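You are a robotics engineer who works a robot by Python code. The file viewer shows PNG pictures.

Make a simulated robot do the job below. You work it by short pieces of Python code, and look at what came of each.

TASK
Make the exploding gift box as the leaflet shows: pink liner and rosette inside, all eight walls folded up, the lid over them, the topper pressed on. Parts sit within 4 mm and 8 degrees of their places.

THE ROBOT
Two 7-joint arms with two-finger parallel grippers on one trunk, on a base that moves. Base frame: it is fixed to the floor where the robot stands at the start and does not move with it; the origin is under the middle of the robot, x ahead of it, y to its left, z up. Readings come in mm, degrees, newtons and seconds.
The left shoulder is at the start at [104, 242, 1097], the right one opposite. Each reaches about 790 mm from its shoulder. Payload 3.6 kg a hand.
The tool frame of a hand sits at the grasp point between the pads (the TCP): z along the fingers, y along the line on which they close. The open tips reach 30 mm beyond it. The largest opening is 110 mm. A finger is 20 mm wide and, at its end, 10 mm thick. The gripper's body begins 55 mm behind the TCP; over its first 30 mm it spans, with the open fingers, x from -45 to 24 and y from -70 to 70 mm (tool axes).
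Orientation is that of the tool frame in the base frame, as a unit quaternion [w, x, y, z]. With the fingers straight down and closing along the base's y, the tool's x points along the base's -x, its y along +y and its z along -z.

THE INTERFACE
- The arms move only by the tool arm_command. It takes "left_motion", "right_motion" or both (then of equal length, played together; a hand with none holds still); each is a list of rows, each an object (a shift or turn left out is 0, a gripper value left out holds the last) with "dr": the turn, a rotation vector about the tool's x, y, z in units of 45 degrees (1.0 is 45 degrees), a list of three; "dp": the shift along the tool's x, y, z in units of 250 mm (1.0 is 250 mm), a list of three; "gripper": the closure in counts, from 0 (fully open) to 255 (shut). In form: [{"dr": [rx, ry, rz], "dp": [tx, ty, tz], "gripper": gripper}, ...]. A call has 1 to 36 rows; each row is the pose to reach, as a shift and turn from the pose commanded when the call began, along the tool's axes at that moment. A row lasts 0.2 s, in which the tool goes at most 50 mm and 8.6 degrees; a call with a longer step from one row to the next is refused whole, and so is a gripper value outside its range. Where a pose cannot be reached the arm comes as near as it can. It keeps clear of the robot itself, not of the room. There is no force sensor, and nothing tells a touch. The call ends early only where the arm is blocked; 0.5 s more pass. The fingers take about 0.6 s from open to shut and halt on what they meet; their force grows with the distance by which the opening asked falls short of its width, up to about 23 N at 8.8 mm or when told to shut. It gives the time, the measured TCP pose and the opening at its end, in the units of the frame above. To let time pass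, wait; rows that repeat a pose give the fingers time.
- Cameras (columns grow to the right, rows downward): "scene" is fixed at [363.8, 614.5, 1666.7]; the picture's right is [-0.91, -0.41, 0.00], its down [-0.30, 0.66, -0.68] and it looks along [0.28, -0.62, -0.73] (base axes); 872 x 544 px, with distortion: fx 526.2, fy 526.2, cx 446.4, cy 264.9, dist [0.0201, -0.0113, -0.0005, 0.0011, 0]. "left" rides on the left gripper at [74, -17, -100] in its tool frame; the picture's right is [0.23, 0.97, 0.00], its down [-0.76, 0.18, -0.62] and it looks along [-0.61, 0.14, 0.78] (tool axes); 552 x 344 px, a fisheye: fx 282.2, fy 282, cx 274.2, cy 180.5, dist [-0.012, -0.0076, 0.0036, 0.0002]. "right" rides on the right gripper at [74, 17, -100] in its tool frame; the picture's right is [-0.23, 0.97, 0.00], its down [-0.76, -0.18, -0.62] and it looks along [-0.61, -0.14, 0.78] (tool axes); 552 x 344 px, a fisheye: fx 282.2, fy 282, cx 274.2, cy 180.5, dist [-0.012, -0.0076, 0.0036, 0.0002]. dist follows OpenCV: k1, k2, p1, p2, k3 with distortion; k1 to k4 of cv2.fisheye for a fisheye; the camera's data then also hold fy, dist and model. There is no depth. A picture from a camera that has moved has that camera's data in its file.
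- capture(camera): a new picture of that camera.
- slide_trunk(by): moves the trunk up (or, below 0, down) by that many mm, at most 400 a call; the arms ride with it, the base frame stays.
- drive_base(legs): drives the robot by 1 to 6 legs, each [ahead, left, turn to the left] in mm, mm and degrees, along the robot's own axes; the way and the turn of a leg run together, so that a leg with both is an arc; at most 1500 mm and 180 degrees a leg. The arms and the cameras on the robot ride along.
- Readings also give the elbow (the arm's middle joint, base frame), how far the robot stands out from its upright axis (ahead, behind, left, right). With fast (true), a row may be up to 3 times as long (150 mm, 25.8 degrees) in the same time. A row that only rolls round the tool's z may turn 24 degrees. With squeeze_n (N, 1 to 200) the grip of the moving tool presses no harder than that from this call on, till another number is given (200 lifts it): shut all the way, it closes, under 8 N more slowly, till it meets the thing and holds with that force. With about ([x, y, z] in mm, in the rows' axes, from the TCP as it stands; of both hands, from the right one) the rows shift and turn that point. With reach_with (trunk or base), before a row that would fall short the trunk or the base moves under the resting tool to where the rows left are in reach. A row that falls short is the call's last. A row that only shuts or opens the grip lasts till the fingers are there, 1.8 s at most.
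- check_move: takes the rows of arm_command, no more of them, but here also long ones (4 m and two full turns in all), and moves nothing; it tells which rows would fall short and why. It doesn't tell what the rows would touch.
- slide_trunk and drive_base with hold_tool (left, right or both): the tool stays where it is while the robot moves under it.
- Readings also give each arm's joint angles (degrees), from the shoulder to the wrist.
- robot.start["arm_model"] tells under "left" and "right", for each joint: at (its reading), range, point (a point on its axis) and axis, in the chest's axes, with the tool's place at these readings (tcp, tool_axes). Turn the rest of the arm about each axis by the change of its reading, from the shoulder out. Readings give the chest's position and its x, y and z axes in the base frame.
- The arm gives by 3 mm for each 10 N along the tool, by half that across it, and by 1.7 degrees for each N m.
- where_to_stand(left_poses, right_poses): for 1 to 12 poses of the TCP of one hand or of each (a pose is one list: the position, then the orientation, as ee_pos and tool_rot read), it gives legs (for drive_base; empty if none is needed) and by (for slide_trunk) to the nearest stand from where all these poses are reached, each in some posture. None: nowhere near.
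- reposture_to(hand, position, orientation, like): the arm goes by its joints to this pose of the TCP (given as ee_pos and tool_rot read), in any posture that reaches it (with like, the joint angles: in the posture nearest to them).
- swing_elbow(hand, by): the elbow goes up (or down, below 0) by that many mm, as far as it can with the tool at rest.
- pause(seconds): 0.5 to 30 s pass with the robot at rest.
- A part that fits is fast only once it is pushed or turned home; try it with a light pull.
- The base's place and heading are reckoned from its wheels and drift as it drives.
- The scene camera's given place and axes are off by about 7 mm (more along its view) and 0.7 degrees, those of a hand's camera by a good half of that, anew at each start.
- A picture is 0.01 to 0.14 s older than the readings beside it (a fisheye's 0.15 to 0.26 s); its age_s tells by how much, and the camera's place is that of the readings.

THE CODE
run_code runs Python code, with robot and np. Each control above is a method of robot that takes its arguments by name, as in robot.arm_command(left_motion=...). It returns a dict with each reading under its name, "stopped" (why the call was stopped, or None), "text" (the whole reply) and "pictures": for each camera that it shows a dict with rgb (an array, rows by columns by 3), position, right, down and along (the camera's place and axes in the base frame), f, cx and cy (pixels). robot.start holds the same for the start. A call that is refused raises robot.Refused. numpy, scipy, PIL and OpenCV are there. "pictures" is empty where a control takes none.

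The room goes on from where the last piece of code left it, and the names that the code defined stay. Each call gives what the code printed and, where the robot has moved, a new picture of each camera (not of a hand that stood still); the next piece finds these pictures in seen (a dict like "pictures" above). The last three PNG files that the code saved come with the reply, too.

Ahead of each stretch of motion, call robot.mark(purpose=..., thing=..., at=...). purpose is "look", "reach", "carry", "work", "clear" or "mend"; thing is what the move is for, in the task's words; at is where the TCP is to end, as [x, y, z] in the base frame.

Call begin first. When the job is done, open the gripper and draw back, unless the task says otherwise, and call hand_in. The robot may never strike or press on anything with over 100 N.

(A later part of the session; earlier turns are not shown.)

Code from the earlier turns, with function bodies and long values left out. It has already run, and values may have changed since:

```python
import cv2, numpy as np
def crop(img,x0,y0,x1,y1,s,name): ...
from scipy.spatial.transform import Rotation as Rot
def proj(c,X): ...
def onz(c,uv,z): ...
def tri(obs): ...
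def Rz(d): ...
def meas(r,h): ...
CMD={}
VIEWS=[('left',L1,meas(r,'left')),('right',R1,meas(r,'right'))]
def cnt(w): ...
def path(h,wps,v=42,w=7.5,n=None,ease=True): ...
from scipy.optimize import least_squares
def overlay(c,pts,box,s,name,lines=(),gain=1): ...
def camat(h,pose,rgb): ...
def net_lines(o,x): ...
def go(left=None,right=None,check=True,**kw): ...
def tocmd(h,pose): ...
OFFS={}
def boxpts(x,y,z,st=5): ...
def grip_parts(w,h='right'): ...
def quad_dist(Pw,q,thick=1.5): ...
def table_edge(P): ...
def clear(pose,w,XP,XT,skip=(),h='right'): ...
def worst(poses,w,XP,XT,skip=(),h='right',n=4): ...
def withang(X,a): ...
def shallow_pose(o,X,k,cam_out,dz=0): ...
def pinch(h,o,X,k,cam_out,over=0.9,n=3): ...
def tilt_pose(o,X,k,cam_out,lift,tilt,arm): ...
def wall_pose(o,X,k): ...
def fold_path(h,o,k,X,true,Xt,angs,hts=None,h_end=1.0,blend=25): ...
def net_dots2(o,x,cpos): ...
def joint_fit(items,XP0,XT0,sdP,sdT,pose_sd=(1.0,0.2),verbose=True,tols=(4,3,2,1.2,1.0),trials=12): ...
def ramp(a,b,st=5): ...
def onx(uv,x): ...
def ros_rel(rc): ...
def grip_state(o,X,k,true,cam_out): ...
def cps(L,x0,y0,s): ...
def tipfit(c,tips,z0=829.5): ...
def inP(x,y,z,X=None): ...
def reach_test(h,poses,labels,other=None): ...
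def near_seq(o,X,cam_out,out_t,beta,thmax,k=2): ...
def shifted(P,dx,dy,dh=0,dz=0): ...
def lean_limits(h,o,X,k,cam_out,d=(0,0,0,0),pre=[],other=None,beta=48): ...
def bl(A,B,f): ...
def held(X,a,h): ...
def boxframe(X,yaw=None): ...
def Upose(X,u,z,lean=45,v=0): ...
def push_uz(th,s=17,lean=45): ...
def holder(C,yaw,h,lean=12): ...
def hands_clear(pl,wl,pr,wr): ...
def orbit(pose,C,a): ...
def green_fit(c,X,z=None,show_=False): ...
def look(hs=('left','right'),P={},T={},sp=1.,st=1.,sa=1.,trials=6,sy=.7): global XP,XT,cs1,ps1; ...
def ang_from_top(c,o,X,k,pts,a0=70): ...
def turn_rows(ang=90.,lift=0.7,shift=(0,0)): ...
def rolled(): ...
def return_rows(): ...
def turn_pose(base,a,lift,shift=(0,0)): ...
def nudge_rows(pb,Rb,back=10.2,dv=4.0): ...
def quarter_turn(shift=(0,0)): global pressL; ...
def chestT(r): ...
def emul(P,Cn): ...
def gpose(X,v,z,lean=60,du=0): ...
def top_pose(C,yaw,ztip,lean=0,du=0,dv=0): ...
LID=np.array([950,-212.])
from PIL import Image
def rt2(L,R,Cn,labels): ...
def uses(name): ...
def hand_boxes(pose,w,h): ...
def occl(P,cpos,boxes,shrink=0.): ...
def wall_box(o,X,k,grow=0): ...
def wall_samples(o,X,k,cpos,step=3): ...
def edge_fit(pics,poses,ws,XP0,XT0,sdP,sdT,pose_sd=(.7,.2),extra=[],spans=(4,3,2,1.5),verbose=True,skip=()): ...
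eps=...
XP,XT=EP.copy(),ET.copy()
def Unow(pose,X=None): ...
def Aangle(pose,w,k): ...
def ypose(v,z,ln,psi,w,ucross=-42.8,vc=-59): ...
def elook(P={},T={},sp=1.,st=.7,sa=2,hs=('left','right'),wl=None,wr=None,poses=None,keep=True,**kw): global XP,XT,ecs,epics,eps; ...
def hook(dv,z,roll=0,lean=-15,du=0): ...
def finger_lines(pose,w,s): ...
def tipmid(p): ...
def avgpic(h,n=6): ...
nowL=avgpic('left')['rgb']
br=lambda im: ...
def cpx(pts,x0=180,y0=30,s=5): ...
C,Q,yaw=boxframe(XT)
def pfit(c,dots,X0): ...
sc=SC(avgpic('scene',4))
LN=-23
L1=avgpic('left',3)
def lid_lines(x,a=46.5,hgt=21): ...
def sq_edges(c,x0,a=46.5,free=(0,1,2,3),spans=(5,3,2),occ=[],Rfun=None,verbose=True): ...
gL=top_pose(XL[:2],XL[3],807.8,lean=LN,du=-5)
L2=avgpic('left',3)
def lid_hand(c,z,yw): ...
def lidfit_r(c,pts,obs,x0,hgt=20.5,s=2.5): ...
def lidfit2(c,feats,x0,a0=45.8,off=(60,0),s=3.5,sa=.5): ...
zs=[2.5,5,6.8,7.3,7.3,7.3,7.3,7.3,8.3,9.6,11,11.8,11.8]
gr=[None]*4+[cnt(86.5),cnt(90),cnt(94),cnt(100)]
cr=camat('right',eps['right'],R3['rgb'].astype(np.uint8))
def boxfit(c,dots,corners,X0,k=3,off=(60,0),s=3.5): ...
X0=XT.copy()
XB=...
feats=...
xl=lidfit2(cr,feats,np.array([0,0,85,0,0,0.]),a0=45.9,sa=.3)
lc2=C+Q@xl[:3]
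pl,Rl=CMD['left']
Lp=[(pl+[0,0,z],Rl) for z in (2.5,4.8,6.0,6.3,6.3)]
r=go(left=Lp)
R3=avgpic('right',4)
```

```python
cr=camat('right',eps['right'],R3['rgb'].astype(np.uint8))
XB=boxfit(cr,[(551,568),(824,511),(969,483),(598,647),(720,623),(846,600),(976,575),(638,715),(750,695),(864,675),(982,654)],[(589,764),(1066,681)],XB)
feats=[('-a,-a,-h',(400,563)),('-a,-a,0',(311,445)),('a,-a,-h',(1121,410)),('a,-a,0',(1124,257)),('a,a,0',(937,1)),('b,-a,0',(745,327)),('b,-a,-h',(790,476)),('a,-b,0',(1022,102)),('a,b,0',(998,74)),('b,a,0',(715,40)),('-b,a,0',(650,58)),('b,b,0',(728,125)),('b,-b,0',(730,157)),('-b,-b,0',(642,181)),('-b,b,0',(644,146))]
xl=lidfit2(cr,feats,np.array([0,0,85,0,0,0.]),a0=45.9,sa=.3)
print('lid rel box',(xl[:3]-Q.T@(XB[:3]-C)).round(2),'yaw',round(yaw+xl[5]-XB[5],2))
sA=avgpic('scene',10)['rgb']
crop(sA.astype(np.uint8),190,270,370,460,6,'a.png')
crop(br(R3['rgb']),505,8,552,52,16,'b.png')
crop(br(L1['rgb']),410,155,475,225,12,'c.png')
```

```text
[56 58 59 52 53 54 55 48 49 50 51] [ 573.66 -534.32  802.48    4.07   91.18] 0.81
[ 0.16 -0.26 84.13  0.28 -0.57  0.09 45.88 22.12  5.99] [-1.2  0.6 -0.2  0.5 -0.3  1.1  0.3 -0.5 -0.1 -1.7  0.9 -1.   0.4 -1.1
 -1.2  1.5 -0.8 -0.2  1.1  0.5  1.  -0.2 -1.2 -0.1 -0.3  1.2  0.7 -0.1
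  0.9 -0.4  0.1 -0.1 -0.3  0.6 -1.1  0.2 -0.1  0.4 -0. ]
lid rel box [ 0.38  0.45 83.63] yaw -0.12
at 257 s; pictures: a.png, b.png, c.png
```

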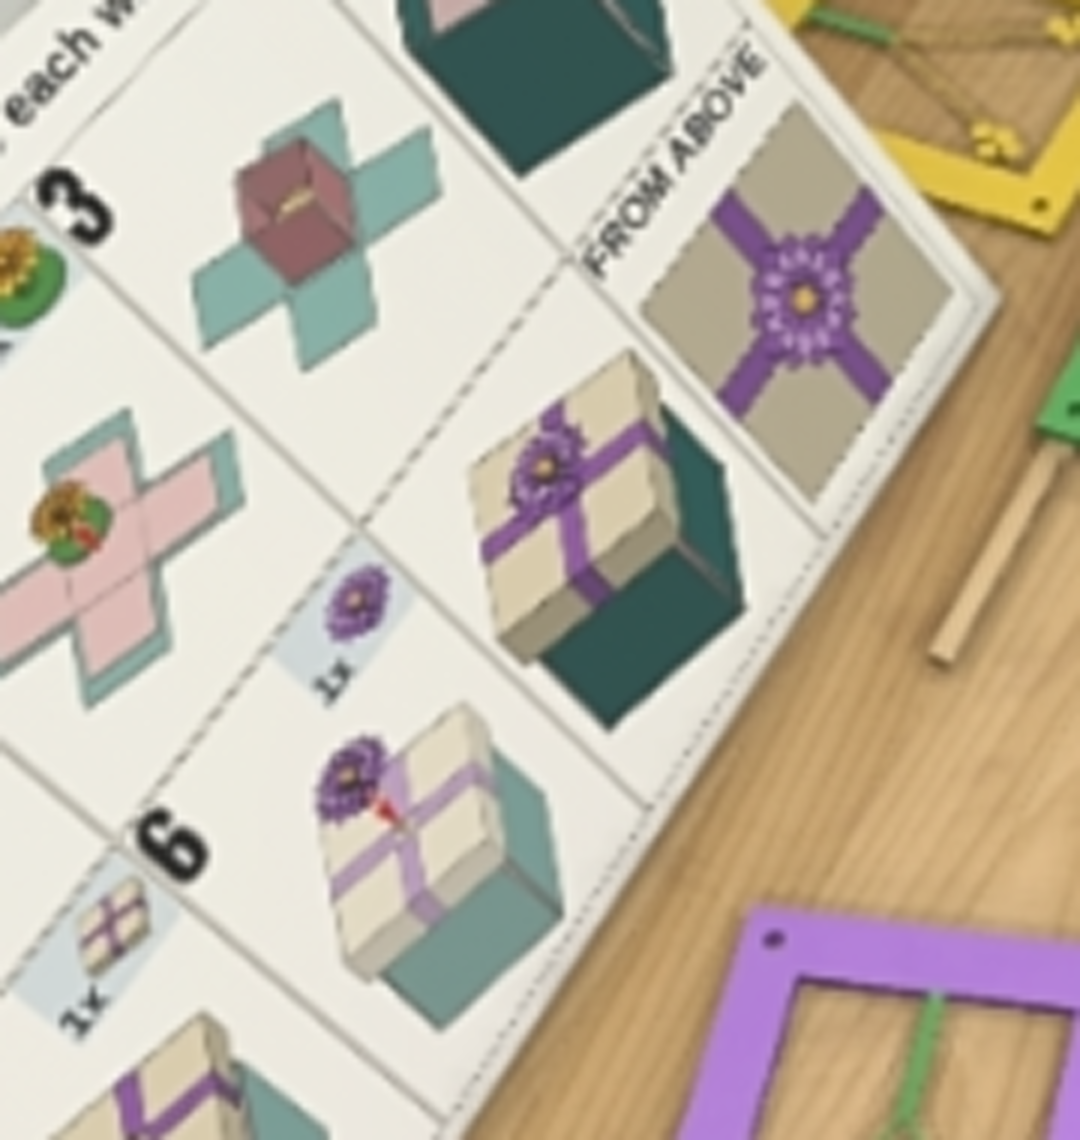

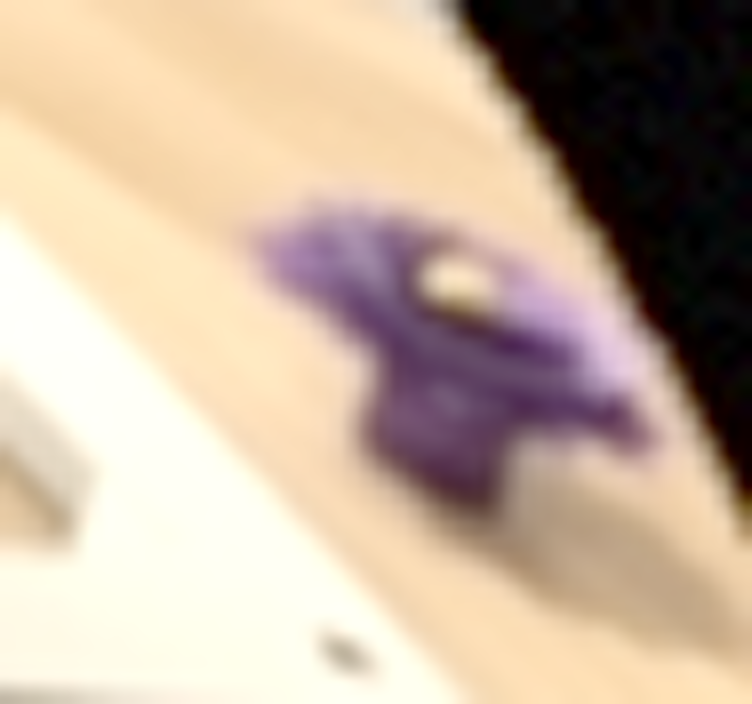

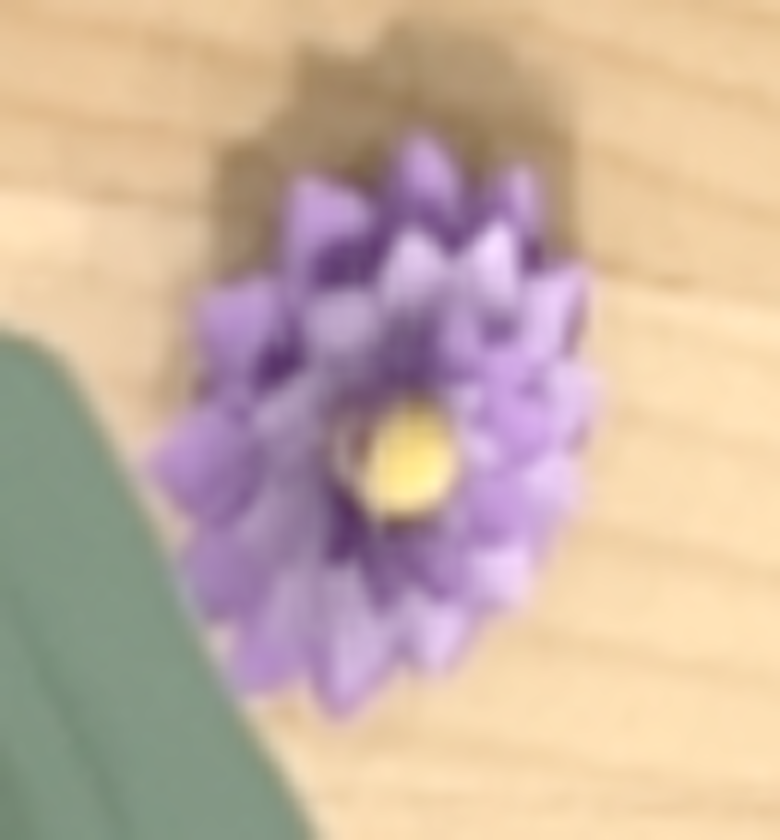

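```python
X0=XT.copy(); boxfit(cr,[(554,540),(685,513),(818,484),(960,457),(600,630),(719,606),(842,582),(972,559),(638,707),(750,687),(863,667),(980,646)],[(590,762),(1064,679)],X0); print('edge fit had',XT[9].round(1))
sA=avgpic('scene',24)['rgb'].astype(np.float32)
src=((np.array([(795,100),(955,290),(812,497),(640,308)],float)+.5)/6-.5+[190,270]).astype(np.float32)
dst=np.float32([(0,0),(920,0),(920,920),(0,920)])
Hm=cv2.getPerspectiveTransform(src,dst); rect=cv2.warpPerspective(sA,Hm,(920,920),flags=cv2.INTER_LANCZOS4)
Image.fromarray(np.clip(rect,0,255).astype(np.uint8)).save('a.png')
g=rect[...,1]; yy,xx=np.mgrid[:920,:920]; yl=(rect[...,0]-rect[...,2]>30)&(np.hypot(xx-460,yy-460)<90); cx_,cy_=xx[yl].mean(),yy[yl].mean(); print(cx_,cy_)
th=np.radians(np.arange(0,360,1.))
for rr in (110,130,150,170,190,205,220):
    v=cv2.remap(g,np.float32(cx_+rr*np.cos(th))[None],np.float32(cy_+rr*np.sin(th))[None],cv2.INTER_LINEAR)[0]; F=np.fft.rfft(v)/180
    print(rr,[(k,round(abs(F[k]),1),round(np.degrees(-np.angle(F[k]))/k,1)) for k in np.argsort(-abs(F[5:24]))[:4]+5])
```

```text
[56 57 58 59 52 53 54 55 48 49 50 51] [ 573.64 -534.07  802.29    4.08   96.84] 0.82
edge fit had 96.6
463.3851342586587 459.8648333117136
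110 [(np.int64(9), np.float32(8.3), np.float64(9.6)), (np.int64(12), np.float32(6.2), np.float64(-12.9)), (np.int64(7), np.float32(5.4), np.float64(23.1)), (np.int64(5), np.float32(4.8), np.float64(-23.6))]
130 [(np.int64(12), np.float32(17.3), np.float64(-14.9)), (np.int64(10), np.float32(6.3), np.float64(-12.5)), (np.int64(6), np.float32(4.5), np.float64(-12.2)), (np.int64(9), np.float32(3.9), np.float64(9.4))]
150 [(np.int64(12), np.float32(26.2), np.float64(14.7)), (np.int64(13), np.float32(4.6), np.float64(-4.5)), (np.int64(11), np.float32(3.3), np.float64(-7.3)), (np.int64(10), np.float32(3.2), np.float64(-8.0))]
170 [(np.int64(12), np.float32(15.6), np.float64(-14.7)), (np.int64(13), np.float32(5.8), np.float64(-5.4)), (np.int64(9), np.float32(3.0), np.float64(9.8)), (np.int64(10), np.float32(3.0), np.float64(14.1))]
190 [(np.int64(8), np.float32(7.8), np.float64(0.1)), (np.int64(16), np.float32(4.5), np.float64(-0.4)), (np.int64(20), np.float32(1.8), np.float64(8.3)), (np.int64(7), np.float32(1.7), np.float64(3.3))]
205 [(np.int64(16), np.float32(10.3), np.float64(-0.2)), (np.int64(8), np.float32(6.7), np.float64(-1.1)), (np.int64(12), np.float32(4.4), np.float64(-13.6)), (np.int64(18), np.float32(3.7), np.float64(4.4))]
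220 [(np.int64(16), np.float32(12.8), np.float64(-0.2)), (np.int64(12), np.float32(10.2), np.float64(-14.1)), (np.int64(20), np.float32(5.2), np.float64(-0.0)), (np.int64(8), np.float32(3.8), np.float64(22.2))]
at 257 s; pictures: a.png
```

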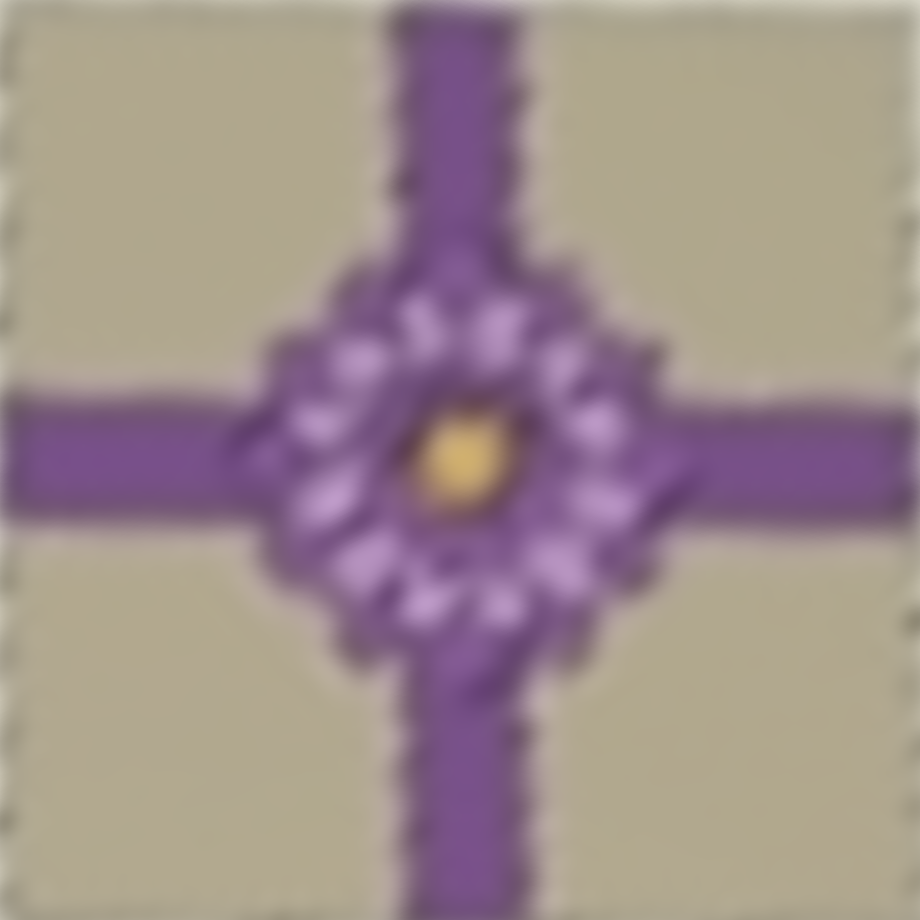

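```python
clb=camat('left',eps['left'],nowL.astype(np.uint8))
tips=cpx([(432,255),(540,285),(607,352),(630,461),(598,557),(530,622),(428,648),(330,620),(256,555),(230,461),(255,352),(324,285)])
for z in (822,828):
    Pz=(onz(clb,tips,z)-C)@Q; c0=Pz[:,:2].mean(0); a=np.degrees(np.arctan2(*(Pz[:,:2]-c0).T[::-1]))
    print(z,c0.round(1),np.hypot(*(Pz[:,:2]-c0).T).mean().round(1),((a+15)%30-15).round(1),np.degrees(np.angle(np.exp(1j*np.radians(a)*12).mean()))/12)
crop(np.clip(sA,0,255).astype(np.uint8),170,300,235,390,12,'a.png')
print([(i,v[0],v[2][0].round(0).tolist()) for i,v in enumerate(VIEWS)])
```

```text
822 [-1.5 -0.2] 28.4 [11.6 10.3 13.4 10.6 10.3 12.4 11.3 10.8 11.4 12.3  9.7 12.8] 11.410705286107998
828 [-0.3  0.2] 27.6 [11.6 10.3 13.4 10.6 10.3 12.4 11.3 10.8 11.4 12.3  9.7 12.8] 11.410705286107971
[(0, 'left', [560.0, -440.0, 1140.0]), (1, 'right', [410.0, -817.0, 1033.0])]
at 257 s; pictures: a.png
```

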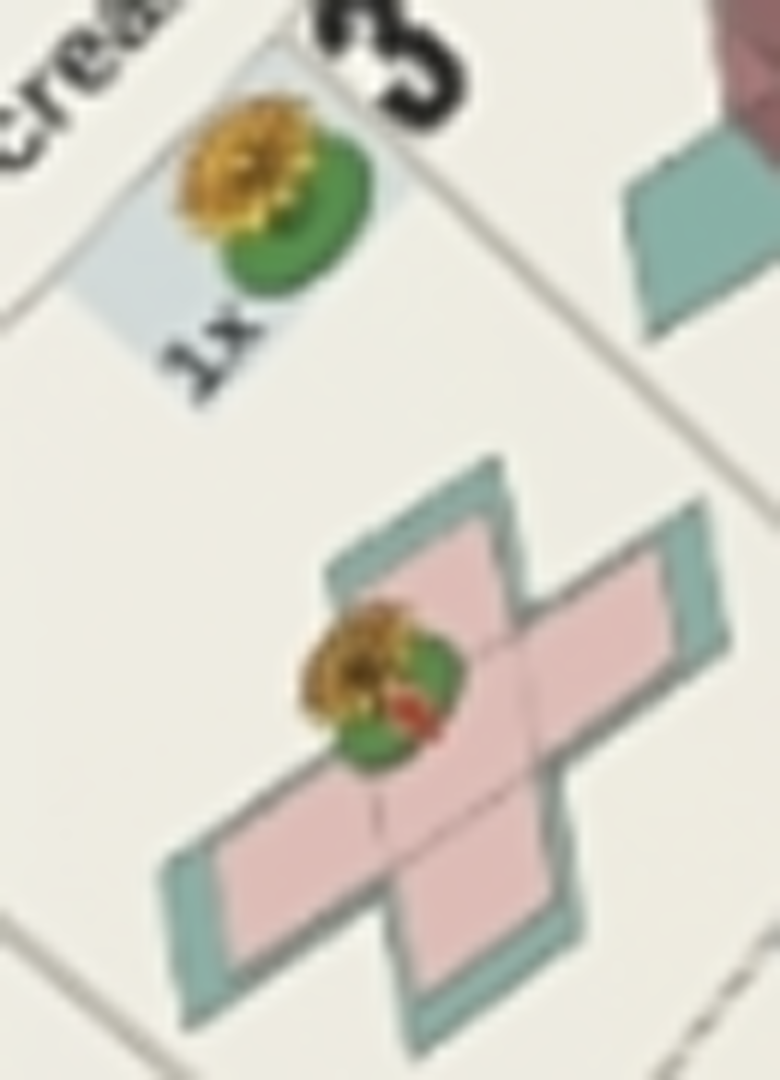

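```python
def yellow(im,uv,rad=5):
    yy,xx=np.mgrid[:im.shape[0],:im.shape[1]]; w=np.clip(im[...,0].astype(float)-im[...,2]-15,0,None)*(np.hypot(xx-uv[0],yy-uv[1])<rad)
    return np.array([(w*xx).sum(),(w*yy).sum()])/w.sum()
c1=camat('left',(np.array([925.5,-213.9,886.7])+[0.3,1,1.5],Rot.from_rotvec(np.radians([0,-.1,-.1])).as_matrix()@top_pose(LID,0,862,lean=LN)[1]),L1['rgb'])
c2=camat('left',(np.array([935.5,-212.5,832.8])+[0.3,1,1.5],Rot.from_rotvec(np.radians([-.4,0,0])).as_matrix()@gL[1]),L2['rgb'])
u1=yellow(L1['rgb'],(443.5,193),6); u2=yellow(L2['rgb'],(478,230),6); print(u1,u2)
for z in (818,822,826,830):
    print(z,onz(c1,u1[None],z).round(1),onz(c2,u2[None],z).round(1),onz(sc,np.array([[408,172.5]]),z).round(1),onz(cr,np.array([[533.1,25.2]]),z).round(1))
TP=np.array([918,-371.])
for ln in (-15,-20):
    P=[top_pose(C,yaw,915,lean=LN,du=-5),top_pose((760,-440),2,940,lean=ln),top_pose(TP,0,860,lean=ln),top_pose(TP,0,808,lean=ln),top_pose(TP,15,808,lean=ln),top_pose(TP,-15,808,lean=ln),top_pose(TP,0,920,lean=ln),top_pose(C,yaw,920,lean=ln),top_pose(C,yaw,890,lean=ln)]
    print(ln,reach_test('left',P,list('abcdefghi')))
```

```text
[443.7051634  193.20246214] [478.0992891  230.12251185]
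818 [[ 920.1 -373.5  818. ]] [[ 919.7 -372.9  818. ]] [[ 918.9 -371.5  818. ]] [[ 933.3 -357.   818. ]]
822 [[ 920.8 -369.7  822. ]] [[ 921.1 -367.5  822. ]] [[ 916.3 -366.9  822. ]] [[ 922.6 -366.7  822. ]]
826 [[ 921.5 -365.9  826. ]] [[ 922.4 -362.2  826. ]] [[ 913.7 -362.2  826. ]] [[ 911.9 -376.4  826. ]]
830 [[ 922.2 -362.2  830. ]] [[ 923.7 -356.9  830. ]] [[ 911.1 -357.6  830. ]] [[ 901.2 -386.1  830. ]]
-15 OK
-20 OK
at 257 s; pictures: scene
```

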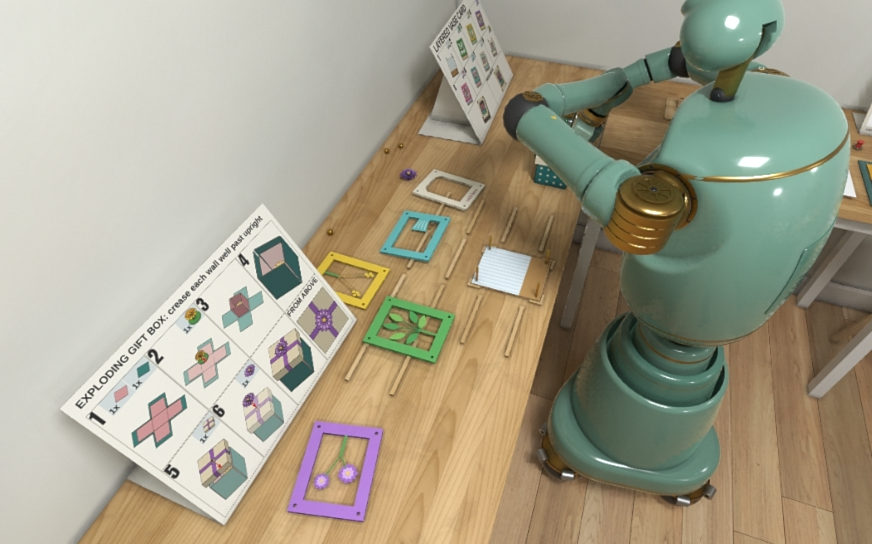

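```python
TP=np.array([920.5,-370.]); LT=-18
pl,Rl=CMD['left']; OFFS['left']=np.array([0.8,0.9,3.4])
Lp=[(pl,Rl),(pl,Rl)]+path('left',[(pl+[0,0,26],Rl),(pl+[22,10,48],Rl),tocmd('left',top_pose((760,-440),2,925,lean=-20)),tocmd('left',top_pose((885,-380),0,885,lean=LT)),tocmd('left',top_pose(TP,0,846,lean=LT,du=-6))],v=32,w=5)
Lp+=Lp[-1:]
gl=[cnt(104)]*7+[cnt(95),cnt(84),cnt(74),cnt(66)]
robot.mark(purpose='reach',thing='topper',at=[float(x) for x in tocmd('left',top_pose(TP,0,808,lean=LT))[0]])
r=go(left=Lp,gl=gl)
L4=avgpic('left',4); R4=avgpic('right',4); mL=meas(r,'left')
Image.fromarray(cv2.resize(br(R4['rgb'])[0:240,60:420],None,fx=3.5,fy=3.5,interpolation=cv2.INTER_CUBIC)).save('b.png')
crop(br(L4['rgb']),220,60,340,180,9,'a.png')
```

```text
left t 260.7 pos [ 903.6 -370.5  871.4] err [-1.   0.4  0.9] rot err [-0.1  0.2 -0. ] w 66.4 q [100.2, 12.7, -95.1, 48.1, -128.6, 87.2, 31.4] elb [652.6, -155.5, 1083.9]
at 261 s; pictures: scene, left, b.png, a.png
```

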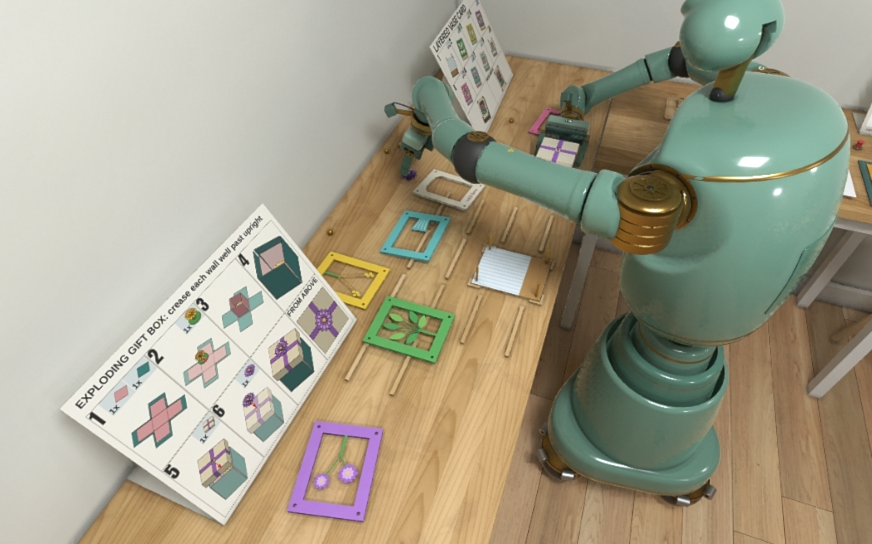

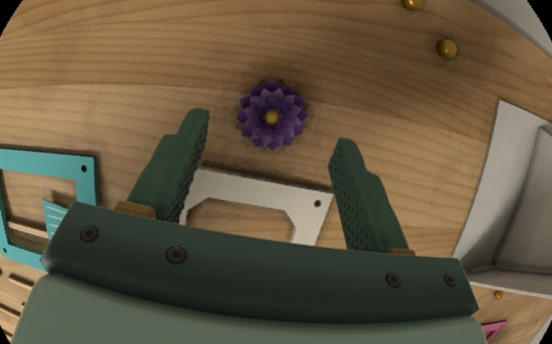

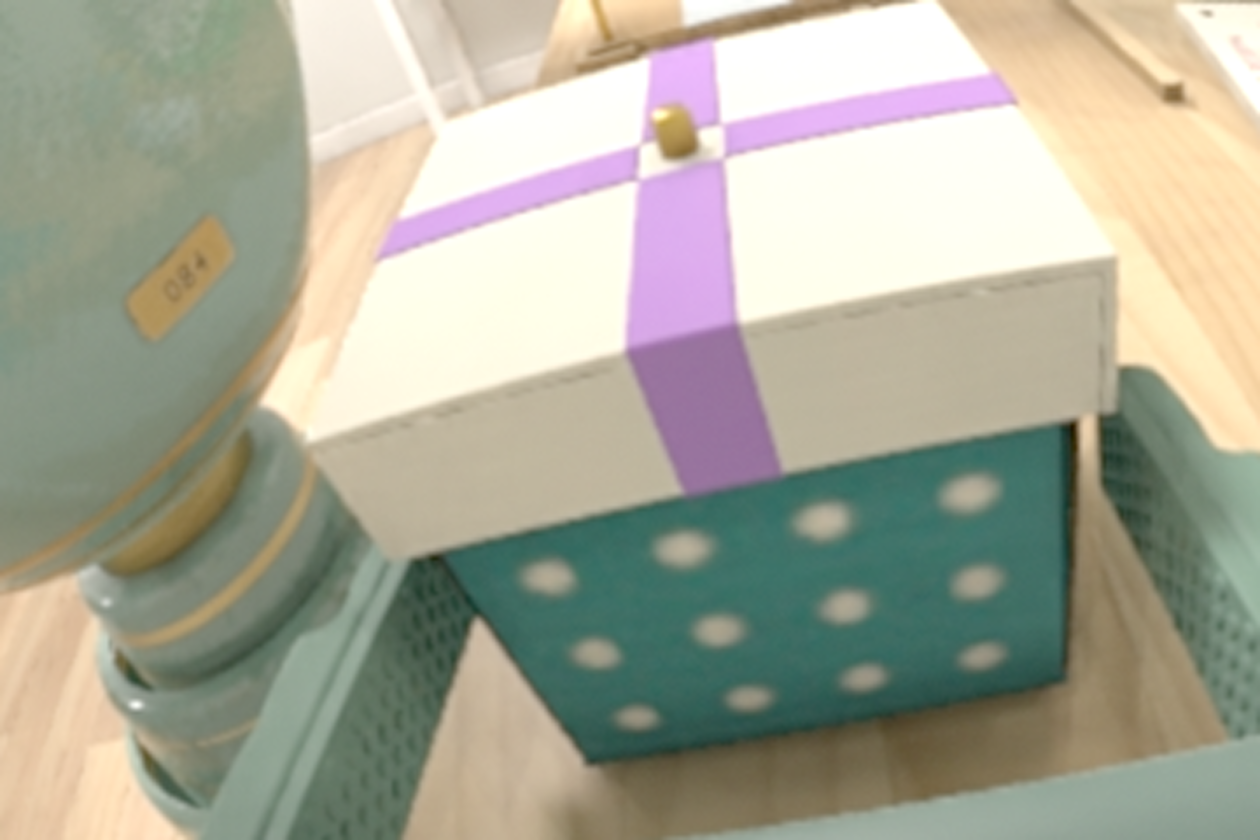

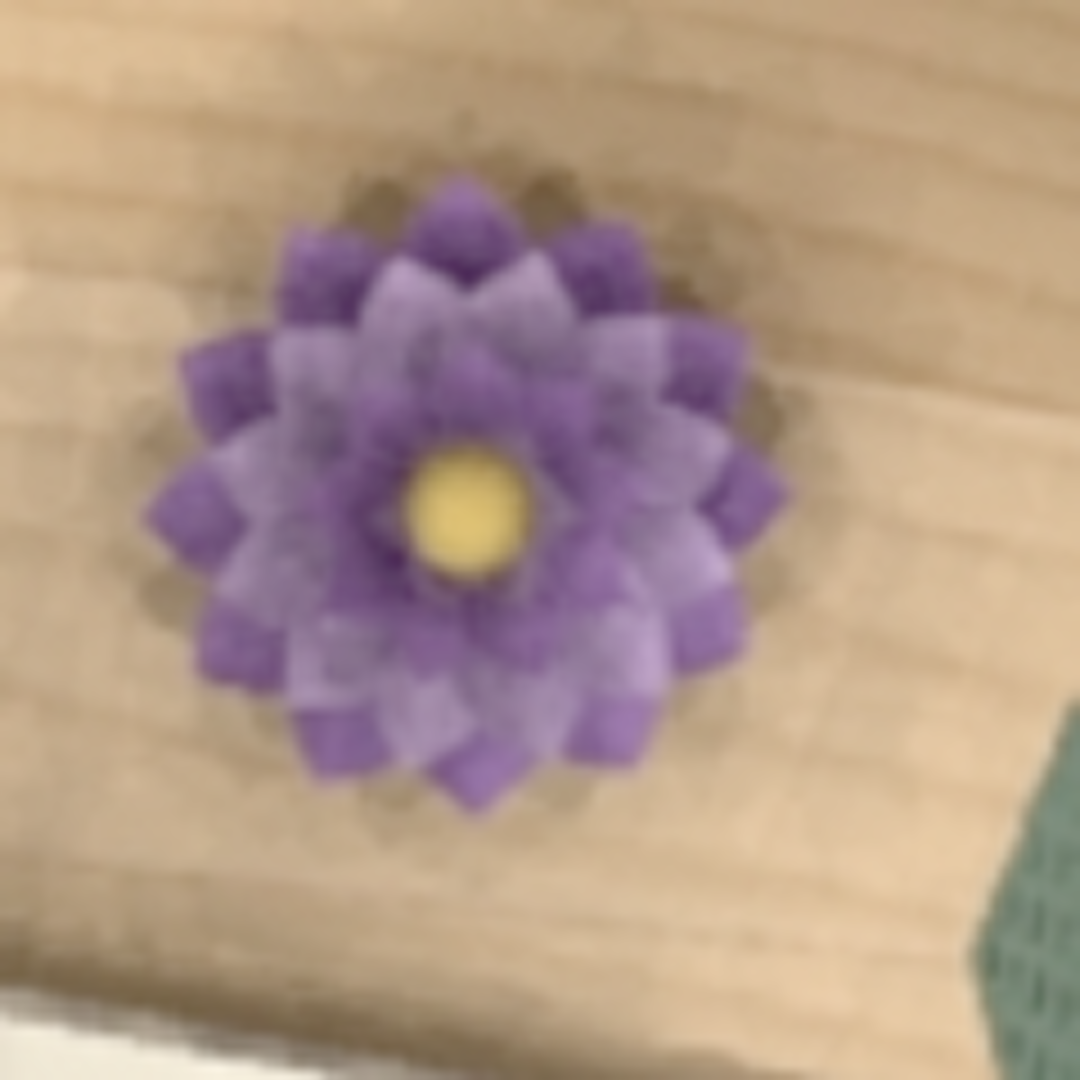

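```python
c4=camat('left',(mL[0]+[0.3,1,1.5],mL[1]),L4['rgb'])
tips=cpx([(463,172),(632,222),(745,328),(795,494),(750,662),(640,770),(478,820),(315,782),(195,672),(140,517),(178,355),(290,227)],220,60,9)
ub=cpx([(468,512)],220,60,9)[0]
Xb,e=tri([(c4,ub),(c1,u1),(c2,u2)]); print('bud',Xb.round(1),e)
for z in (813,816,819):
    Pz=onz(c4,tips,z); c0=Pz[:,:2].mean(0); a=np.degrees(np.arctan2(*(Pz[:,:2]-c0).T[::-1]))
    print(z,c0.round(1),np.hypot(*(Pz[:,:2]-c0).T).mean().round(1),(np.degrees(np.angle(np.exp(1j*np.radians(a)*12).mean()))/12).round(1))
t1=cpx([(425,128),(528,165),(585,268),(305,175),(200,305),(145,465),(340,722),(238,690),(440,675)],410,155,12)
for p in t1:
    best=min((np.abs(np.array(tri([(c4,q),(c1,p)])[1])).sum(),i) for i,q in enumerate(tips) if abs(tri([(c4,q),(c1,p)])[0][2]-816)<9); print(best,tri([(c4,tips[best[1]]),(c1,p)])[0].round(1))
print(c4['position'])
cr=camat('right',eps['right'],R4['rgb'].astype(np.uint8))
XB=boxfit(cr,[(548,578),(682,549),(822,521),(969,493),(595,653),(718,630),(845,607),(976,582),(636,717),(748,698),(863,677),(981,656)],[(586,765),(1065,681)],XB)
feats=[('-a,-a,-h',(393,562)),('-a,-a,0',(305,441)),('a,-a,-h',(1115,411)),('a,-a,0',(1117,254)),('a,a,0',(935,1)),('-a,a,0',(445,121)),('b,-a,0',(738,324)),('-b,-a,0',(627,349)),('-b,-a,-h',(683,497)),('b,-a,-h',(784,475)),('a,-b,0',(1018,101)),('a,b,0',(994,73)),('-a,-b,0',(378,260)),('-a,b,0',(395,221)),('b,a,0',(713,39)),('-b,a,0',(649,56)),('b,b,0',(722,123)),('b,-b,0',(724,156)),('-b,-b,0',(637,180)),('-b,b,0',(639,145))]
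xl=lidfit2(cr,feats,np.array([0,0,85,0,0,0.]),a0=45.9,sa=.3)
print('lid rel box',(xl[:3]-Q.T@(XB[:3]-C)).round(2),'yaw',round(yaw+xl[5]-XB[5],2))
```

```text
bud [ 921.  -369.2  821.5] [array([0. , 0.8]), array([-0.7, -0.5]), array([0.8, 0. ])]
813 [ 921.  -369.8] 22.7 13.9
816 [ 921.4 -369.5] 22.3 13.9
819 [ 921.7 -369.3] 22.0 13.9
(np.float64(0.8999999999999999), 0) [ 943.6 -364.1  818.7]
(np.float64(1.5999999999999999), 1) [ 943.  -375.7  818.3]
(np.float64(0.2), 2) [ 937.4 -384.7  818.6]
(np.float64(1.5999999999999999), 11) [ 937.9 -353.8  819. ]
(np.float64(0.1), 10) [ 927.7 -348.3  818.6]
(np.float64(0.8999999999999999), 9) [ 916.2 -347.9  818.6]
(np.float64(0.1), 6) [ 900.3 -374.6  819. ]
(np.float64(0.8999999999999999), 7) [ 901.1 -363.   819.3]
(np.float64(1.6), 5) [ 905.1 -385.1  817. ]
[ 942.88042083 -353.20855631  987.39203684]
[56 57 58 59 52 53 54 55 48 49 50 51] [ 573.42 -534.36  802.67    4.     89.11] 0.69
[-0.41 -0.17 84.52  0.11 -0.43 -0.1  45.86 22.44  6.01] [-0.6  0.3 -0.8  0.7 -0.3  1.1  0.7  0.  -0.3 -1.8 -0.2 -0.2  0.3 -0.9
 -0.8  0.1  1.1 -1.3  0.  -0.6 -1.3  1.5 -0.7 -0.1 -0.2  0.3  0.4 -0.1
  0.8  0.7 -0.   0.5 -0.2  0.2  0.3  0.8  0.6 -0.5  1.1 -0.7 -0.1 -0.1
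 -0.2  0.2 -0.9 -0.2 -0.1  0.7  0. ]
lid rel box [ 0.06  0.57 83.82] yaw -0.24
at 261 s; pictures: none, as the robot has not moved
```

```python
OFFS['left']=mL[0]+np.array([0.3,1.,1.5])-CMD['left'][0]; print(OFFS['left'])
TP=np.array([921.6,-369.3]); gT=top_pose(TP,-1,807.8,lean=LT,du=2.6)
print(reach_test('left',[gT,top_pose(TP,-1,900,lean=LT),top_pose((760,-440),-6,940,lean=LT),top_pose(C,-11,925,lean=LT,du=2.6),top_pose(C,-11,888,lean=LT,du=2.6)],list('abcde')),hands_clear(top_pose(C,-11,890,lean=LT,du=2.6),60,eps['right'],100))
Lp=path('left',[tocmd('left',top_pose(TP,-1,830,lean=LT,du=1)),tocmd('left',gT)],v=13,w=5)
r=go(left=Lp+Lp[-1:],gl=[cnt(60)]*len(Lp)+[cnt(54)],squeeze_n=20)
r=go(left=[CMD['left']],gl=cnt(30))
L5=avgpic('left',4); mL=meas(r,'left')
crop(br(L5['rgb']),200,70,360,210,7,'a.png')
```

```text
[-0.74580206  1.4         2.43404407]
OK [('Lfinger-Rfinger', 45.8), ('Lbody-Rcam', 47.1), ('Lfinger-Rbody', 58.4)]
left t 262.7 pos [ 915.4 -371.4  835.1] err [-0.5 -0.8  1.9] rot err [ 0.1 -0.3  0.2] w 53.4 q [96.0, 9.0, -94.5, 39.2, -128.0, 82.0, 28.3] elb [646.6, -176.6, 1061.7]
left t 263.8 pos [ 916.4 -370.1  834.3] err [0.5 0.5 1.1] rot err [-0.1 -0.2  0.3] w 42.8 q [96.0, 9.4, -94.4, 39.6, -128.0, 81.8, 28.4] elb [646.0, -173.1, 1060.4]
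at 264 s; pictures: scene, left, a.png
```

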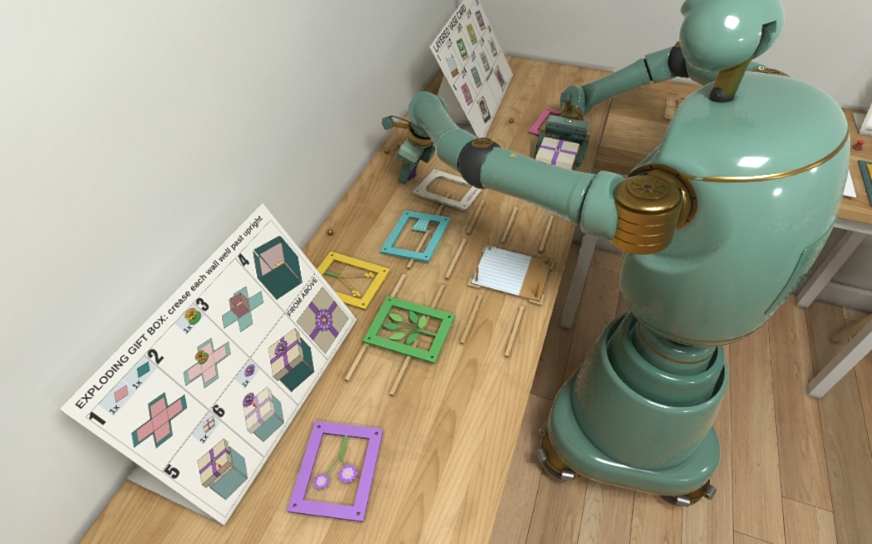

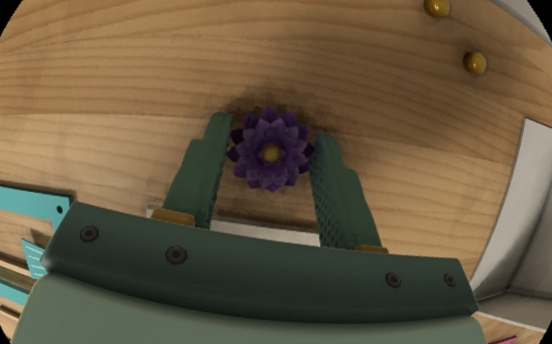

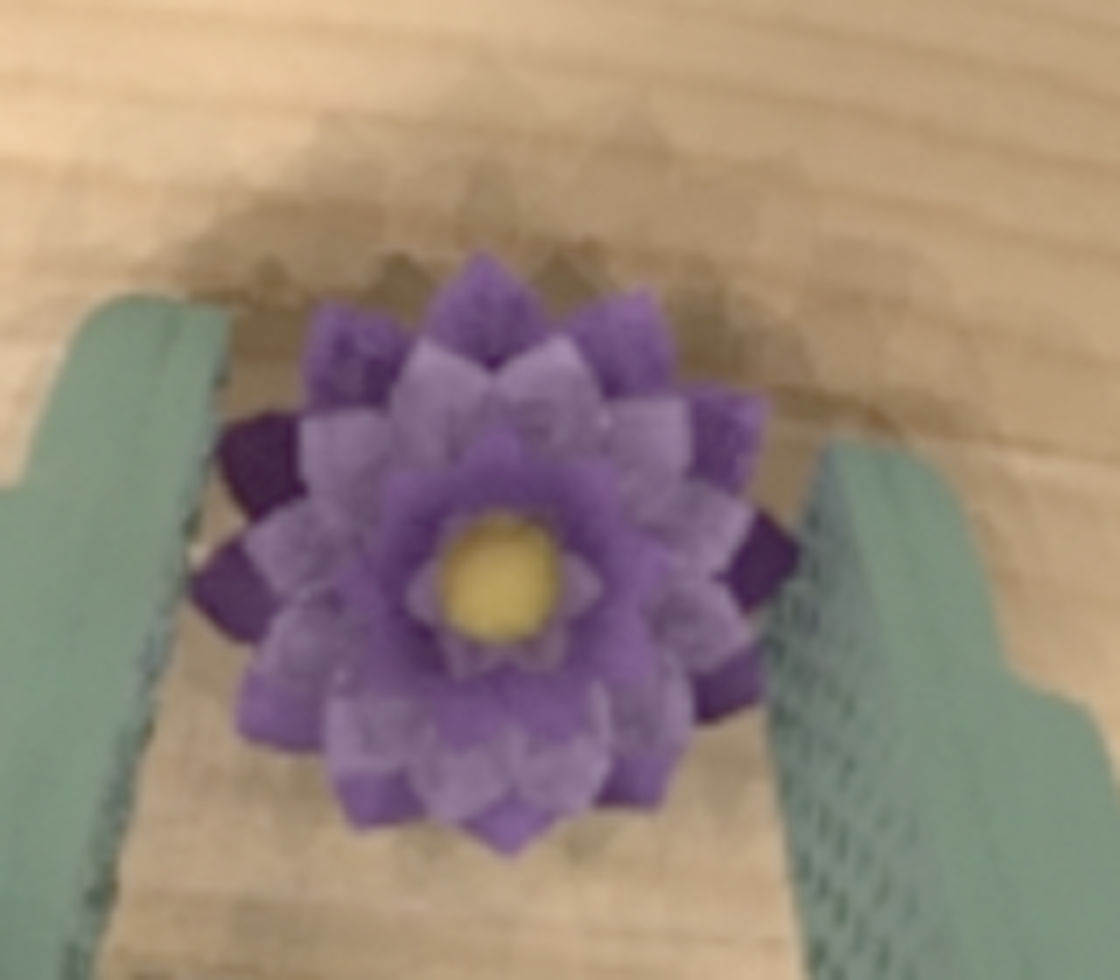

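```python
hp_=(mL[0]+np.array([0.3,1.,1.5]),mL[1]); c5=camat('left',hp_,L5['rgb'])
tips5=cpx([(484,250),(652,287),(768,397),(802,552),(770,712),(657,810),(513,858),(355,828),(238,732),(188,592),(217,432),(320,300)],200,70,7)
Pz=onz(c5,tips5,818.6); c0=Pz[:,:2].mean(0); a=np.arctan2(*(Pz[:,:2]-c0).T[::-1]); ph=np.degrees(np.angle(np.exp(1j*a*12).mean()))/12
print(c0.round(1),np.hypot(*(Pz[:,:2]-c0).T).round(1),ph.round(1),onz(c5,cpx([(499,580)],200,70,7),821.5).round(1))
ph=ph%30
TOP_p=hp_[1].T@(np.array([c0[0],c0[1],800.5])-hp_[0]); TOP_R=hp_[1].T@Rz(ph); print(TOP_p.round(1))
def top_hand(c,z,yw):
    R=Rz(yw)@TOP_R.T; return np.array([c[0],c[1],z])-R@TOP_p,R
PEG=C+Q@xl[:3]; LY=yaw+xl[5]; print(PEG,LY)
OFFS['left']=np.array([-0.4,1.8,4.5])
W=[top_hand(c0+[-2,0],828,ph),top_hand((890,-385),885,ph-1),top_hand((750,-450),925,9),top_hand((605,-520),922,LY+1),top_hand(PEG,PEG[2]+14,LY)]
Lp=path('left',[tocmd('left',p) for p in W],v=30,w=5); Lp+=Lp[-1:]
robot.mark(purpose='carry',thing='topper',at=[float(x) for x in tocmd('left',top_hand(PEG,PEG[2],LY))[0]])
r=go(left=Lp)
L6=avgpic('left',4); R6=avgpic('right',4); mL=meas(r,'left')
crop(br(R6['rgb']),190,0,330,110,8,'b.png'); crop(br(L6['rgb']),150,20,410,250,4.5,'a.png')
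```

```text
[ 922.3 -368.7] [22.1 22.1 22.1 21.4 22.5 21.7 21.9 21.8 21.8 21.6 21.5 22.3] 13.9 [[ 922.2 -368.6  821.5]]
[-5.7 -0.6 35.3]
[ 573.43648689 -533.79365269  886.49589307] 3.7642778529292493
left t 267.5 pos [ 567.1 -535.7  934.3] err [-1.1 -0.7  3. ] rot err [-0.2 -0.2  0.2] w 42.8 q [110.8, -6.8, -94.0, 93.1, -136.0, 109.6, 72.5] elb [617.6, -254.3, 1135.9]
at 267 s; pictures: scene, left, b.png, a.png
```

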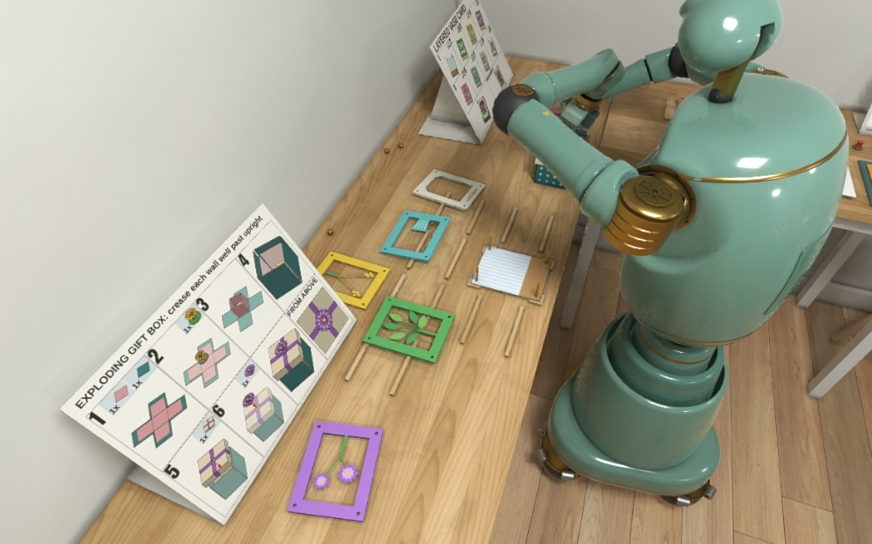

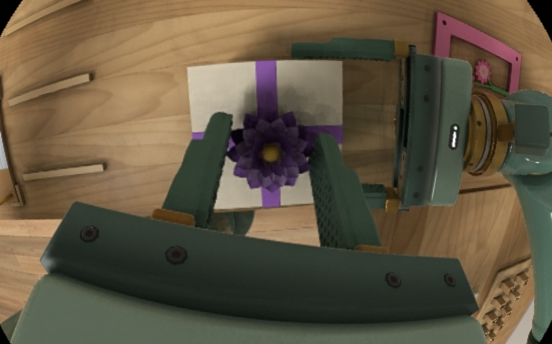

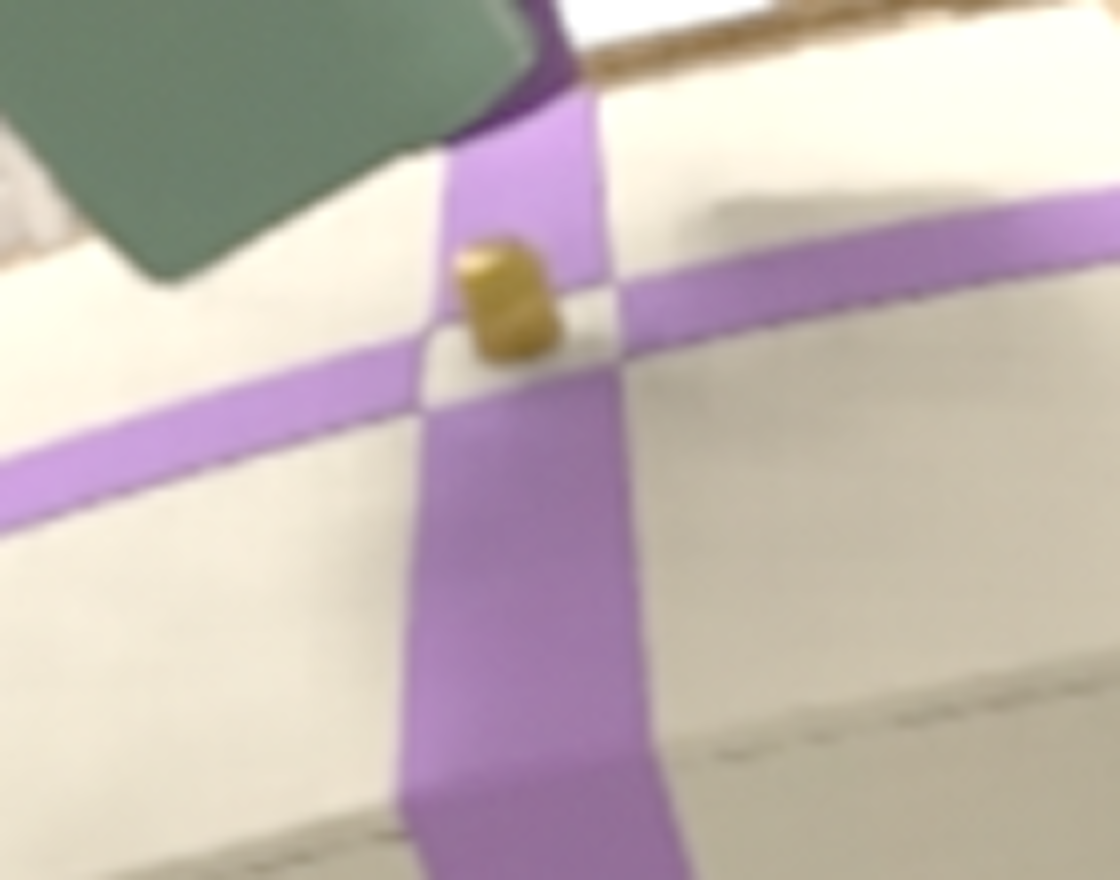

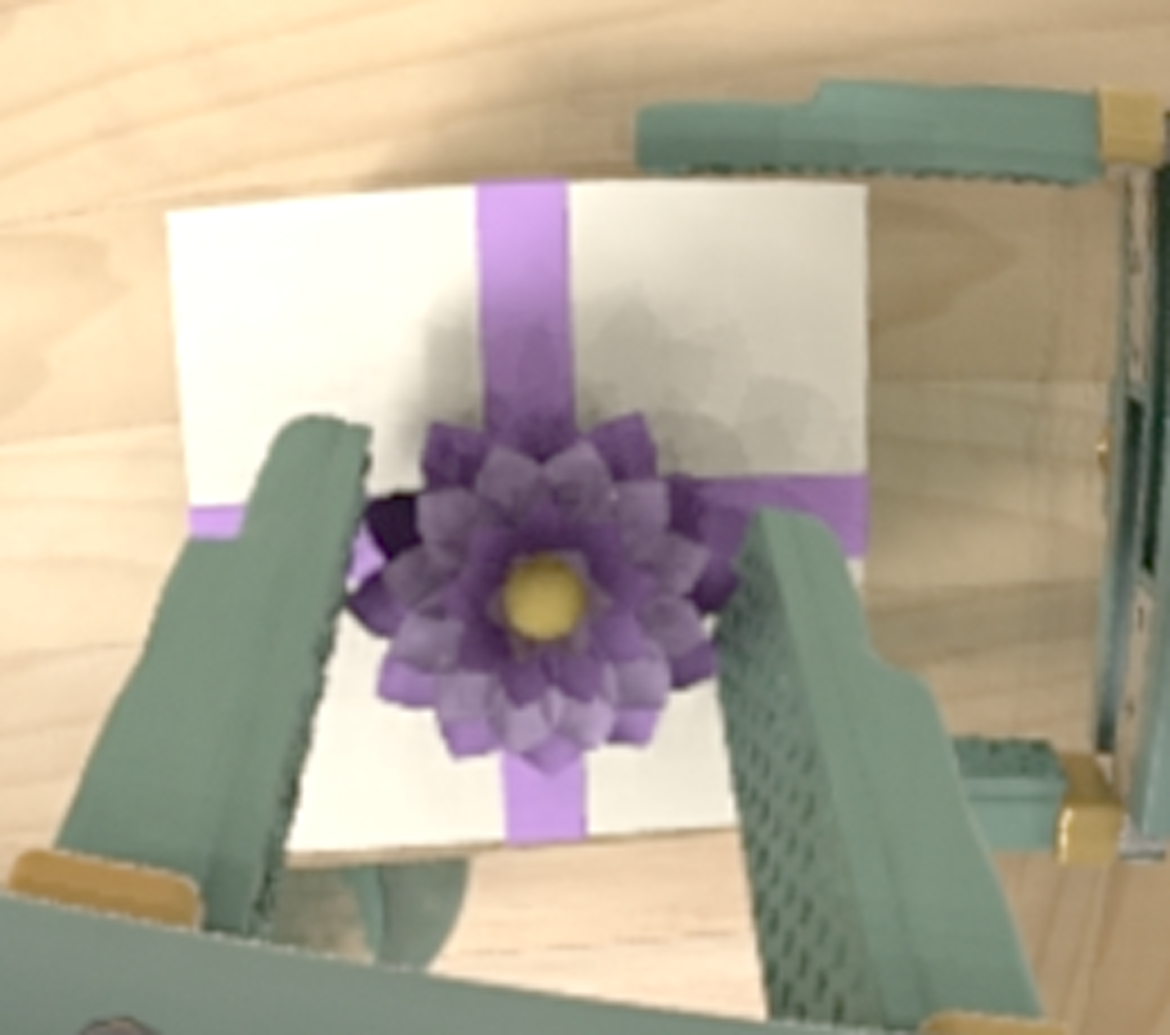

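```python
def top_rel(Lpic,m,verbose=True,TOP_p_=None):
    hp=(m[0]+np.array([0.3,1.,1.5]),m[1]); c=camat('left',hp,Lpic['rgb'])
    tp=hp[0]+hp[1]@(TOP_p if TOP_p_ is None else TOP_p_)
    occ=hand_boxes(hp,43,'left')+[((tp,np.eye(3)),np.array([(-24,24),(-24,24),(10,22.)]))]
    x=sq_edges(c,[PEG[0],PEG[1],PEG[2],LY,0,0],a=45.9,occ=occ,spans=(7,4,2))
    d=Rz(-x[3])@(tp-x[:3]); print('topper base rel lid',d.round(2),np.degrees(Rot.from_matrix(Rz(-x[3])@hp[1]@TOP_R).as_rotvec()).round(2)); return d,c,x
d,c6,x6=top_rel(L6,mL)
print(yellow(L5['rgb'],(271,152.5),10),yellow(L6['rgb'],(271,152.5),10))
cr=camat('right',eps['right'],R6['rgb'].astype(np.uint8))
circ=lambda c,r_:np.array([c+[r_*np.cos(t),r_*np.sin(t),0] for t in np.linspace(0,2*np.pi,25)])
tb=PEG+Rz(LY)@d
overlay(cr,np.array([PEG]),(190,0,330,110),8,'b.png',[circ(tb,7),circ(tb,8),circ(PEG,2.6),circ(PEG+[0,0,6.5],2.6)]+finger_lines((tb-mL[1]@TOP_p,mL[1]),42.8,1),gain=1.6)
```

```text
lid [ 572.74 -536.16  884.33    4.13    0.      0.  ] n [44 19 27 26] med 0.22
topper base rel lid [ 0.43  0.76 16.19] [-0.19 -0.17 -0.13]
[270.94285522 153.0237935 ] [270.56278858 153.77563894]
at 267 s; pictures: b.png
```

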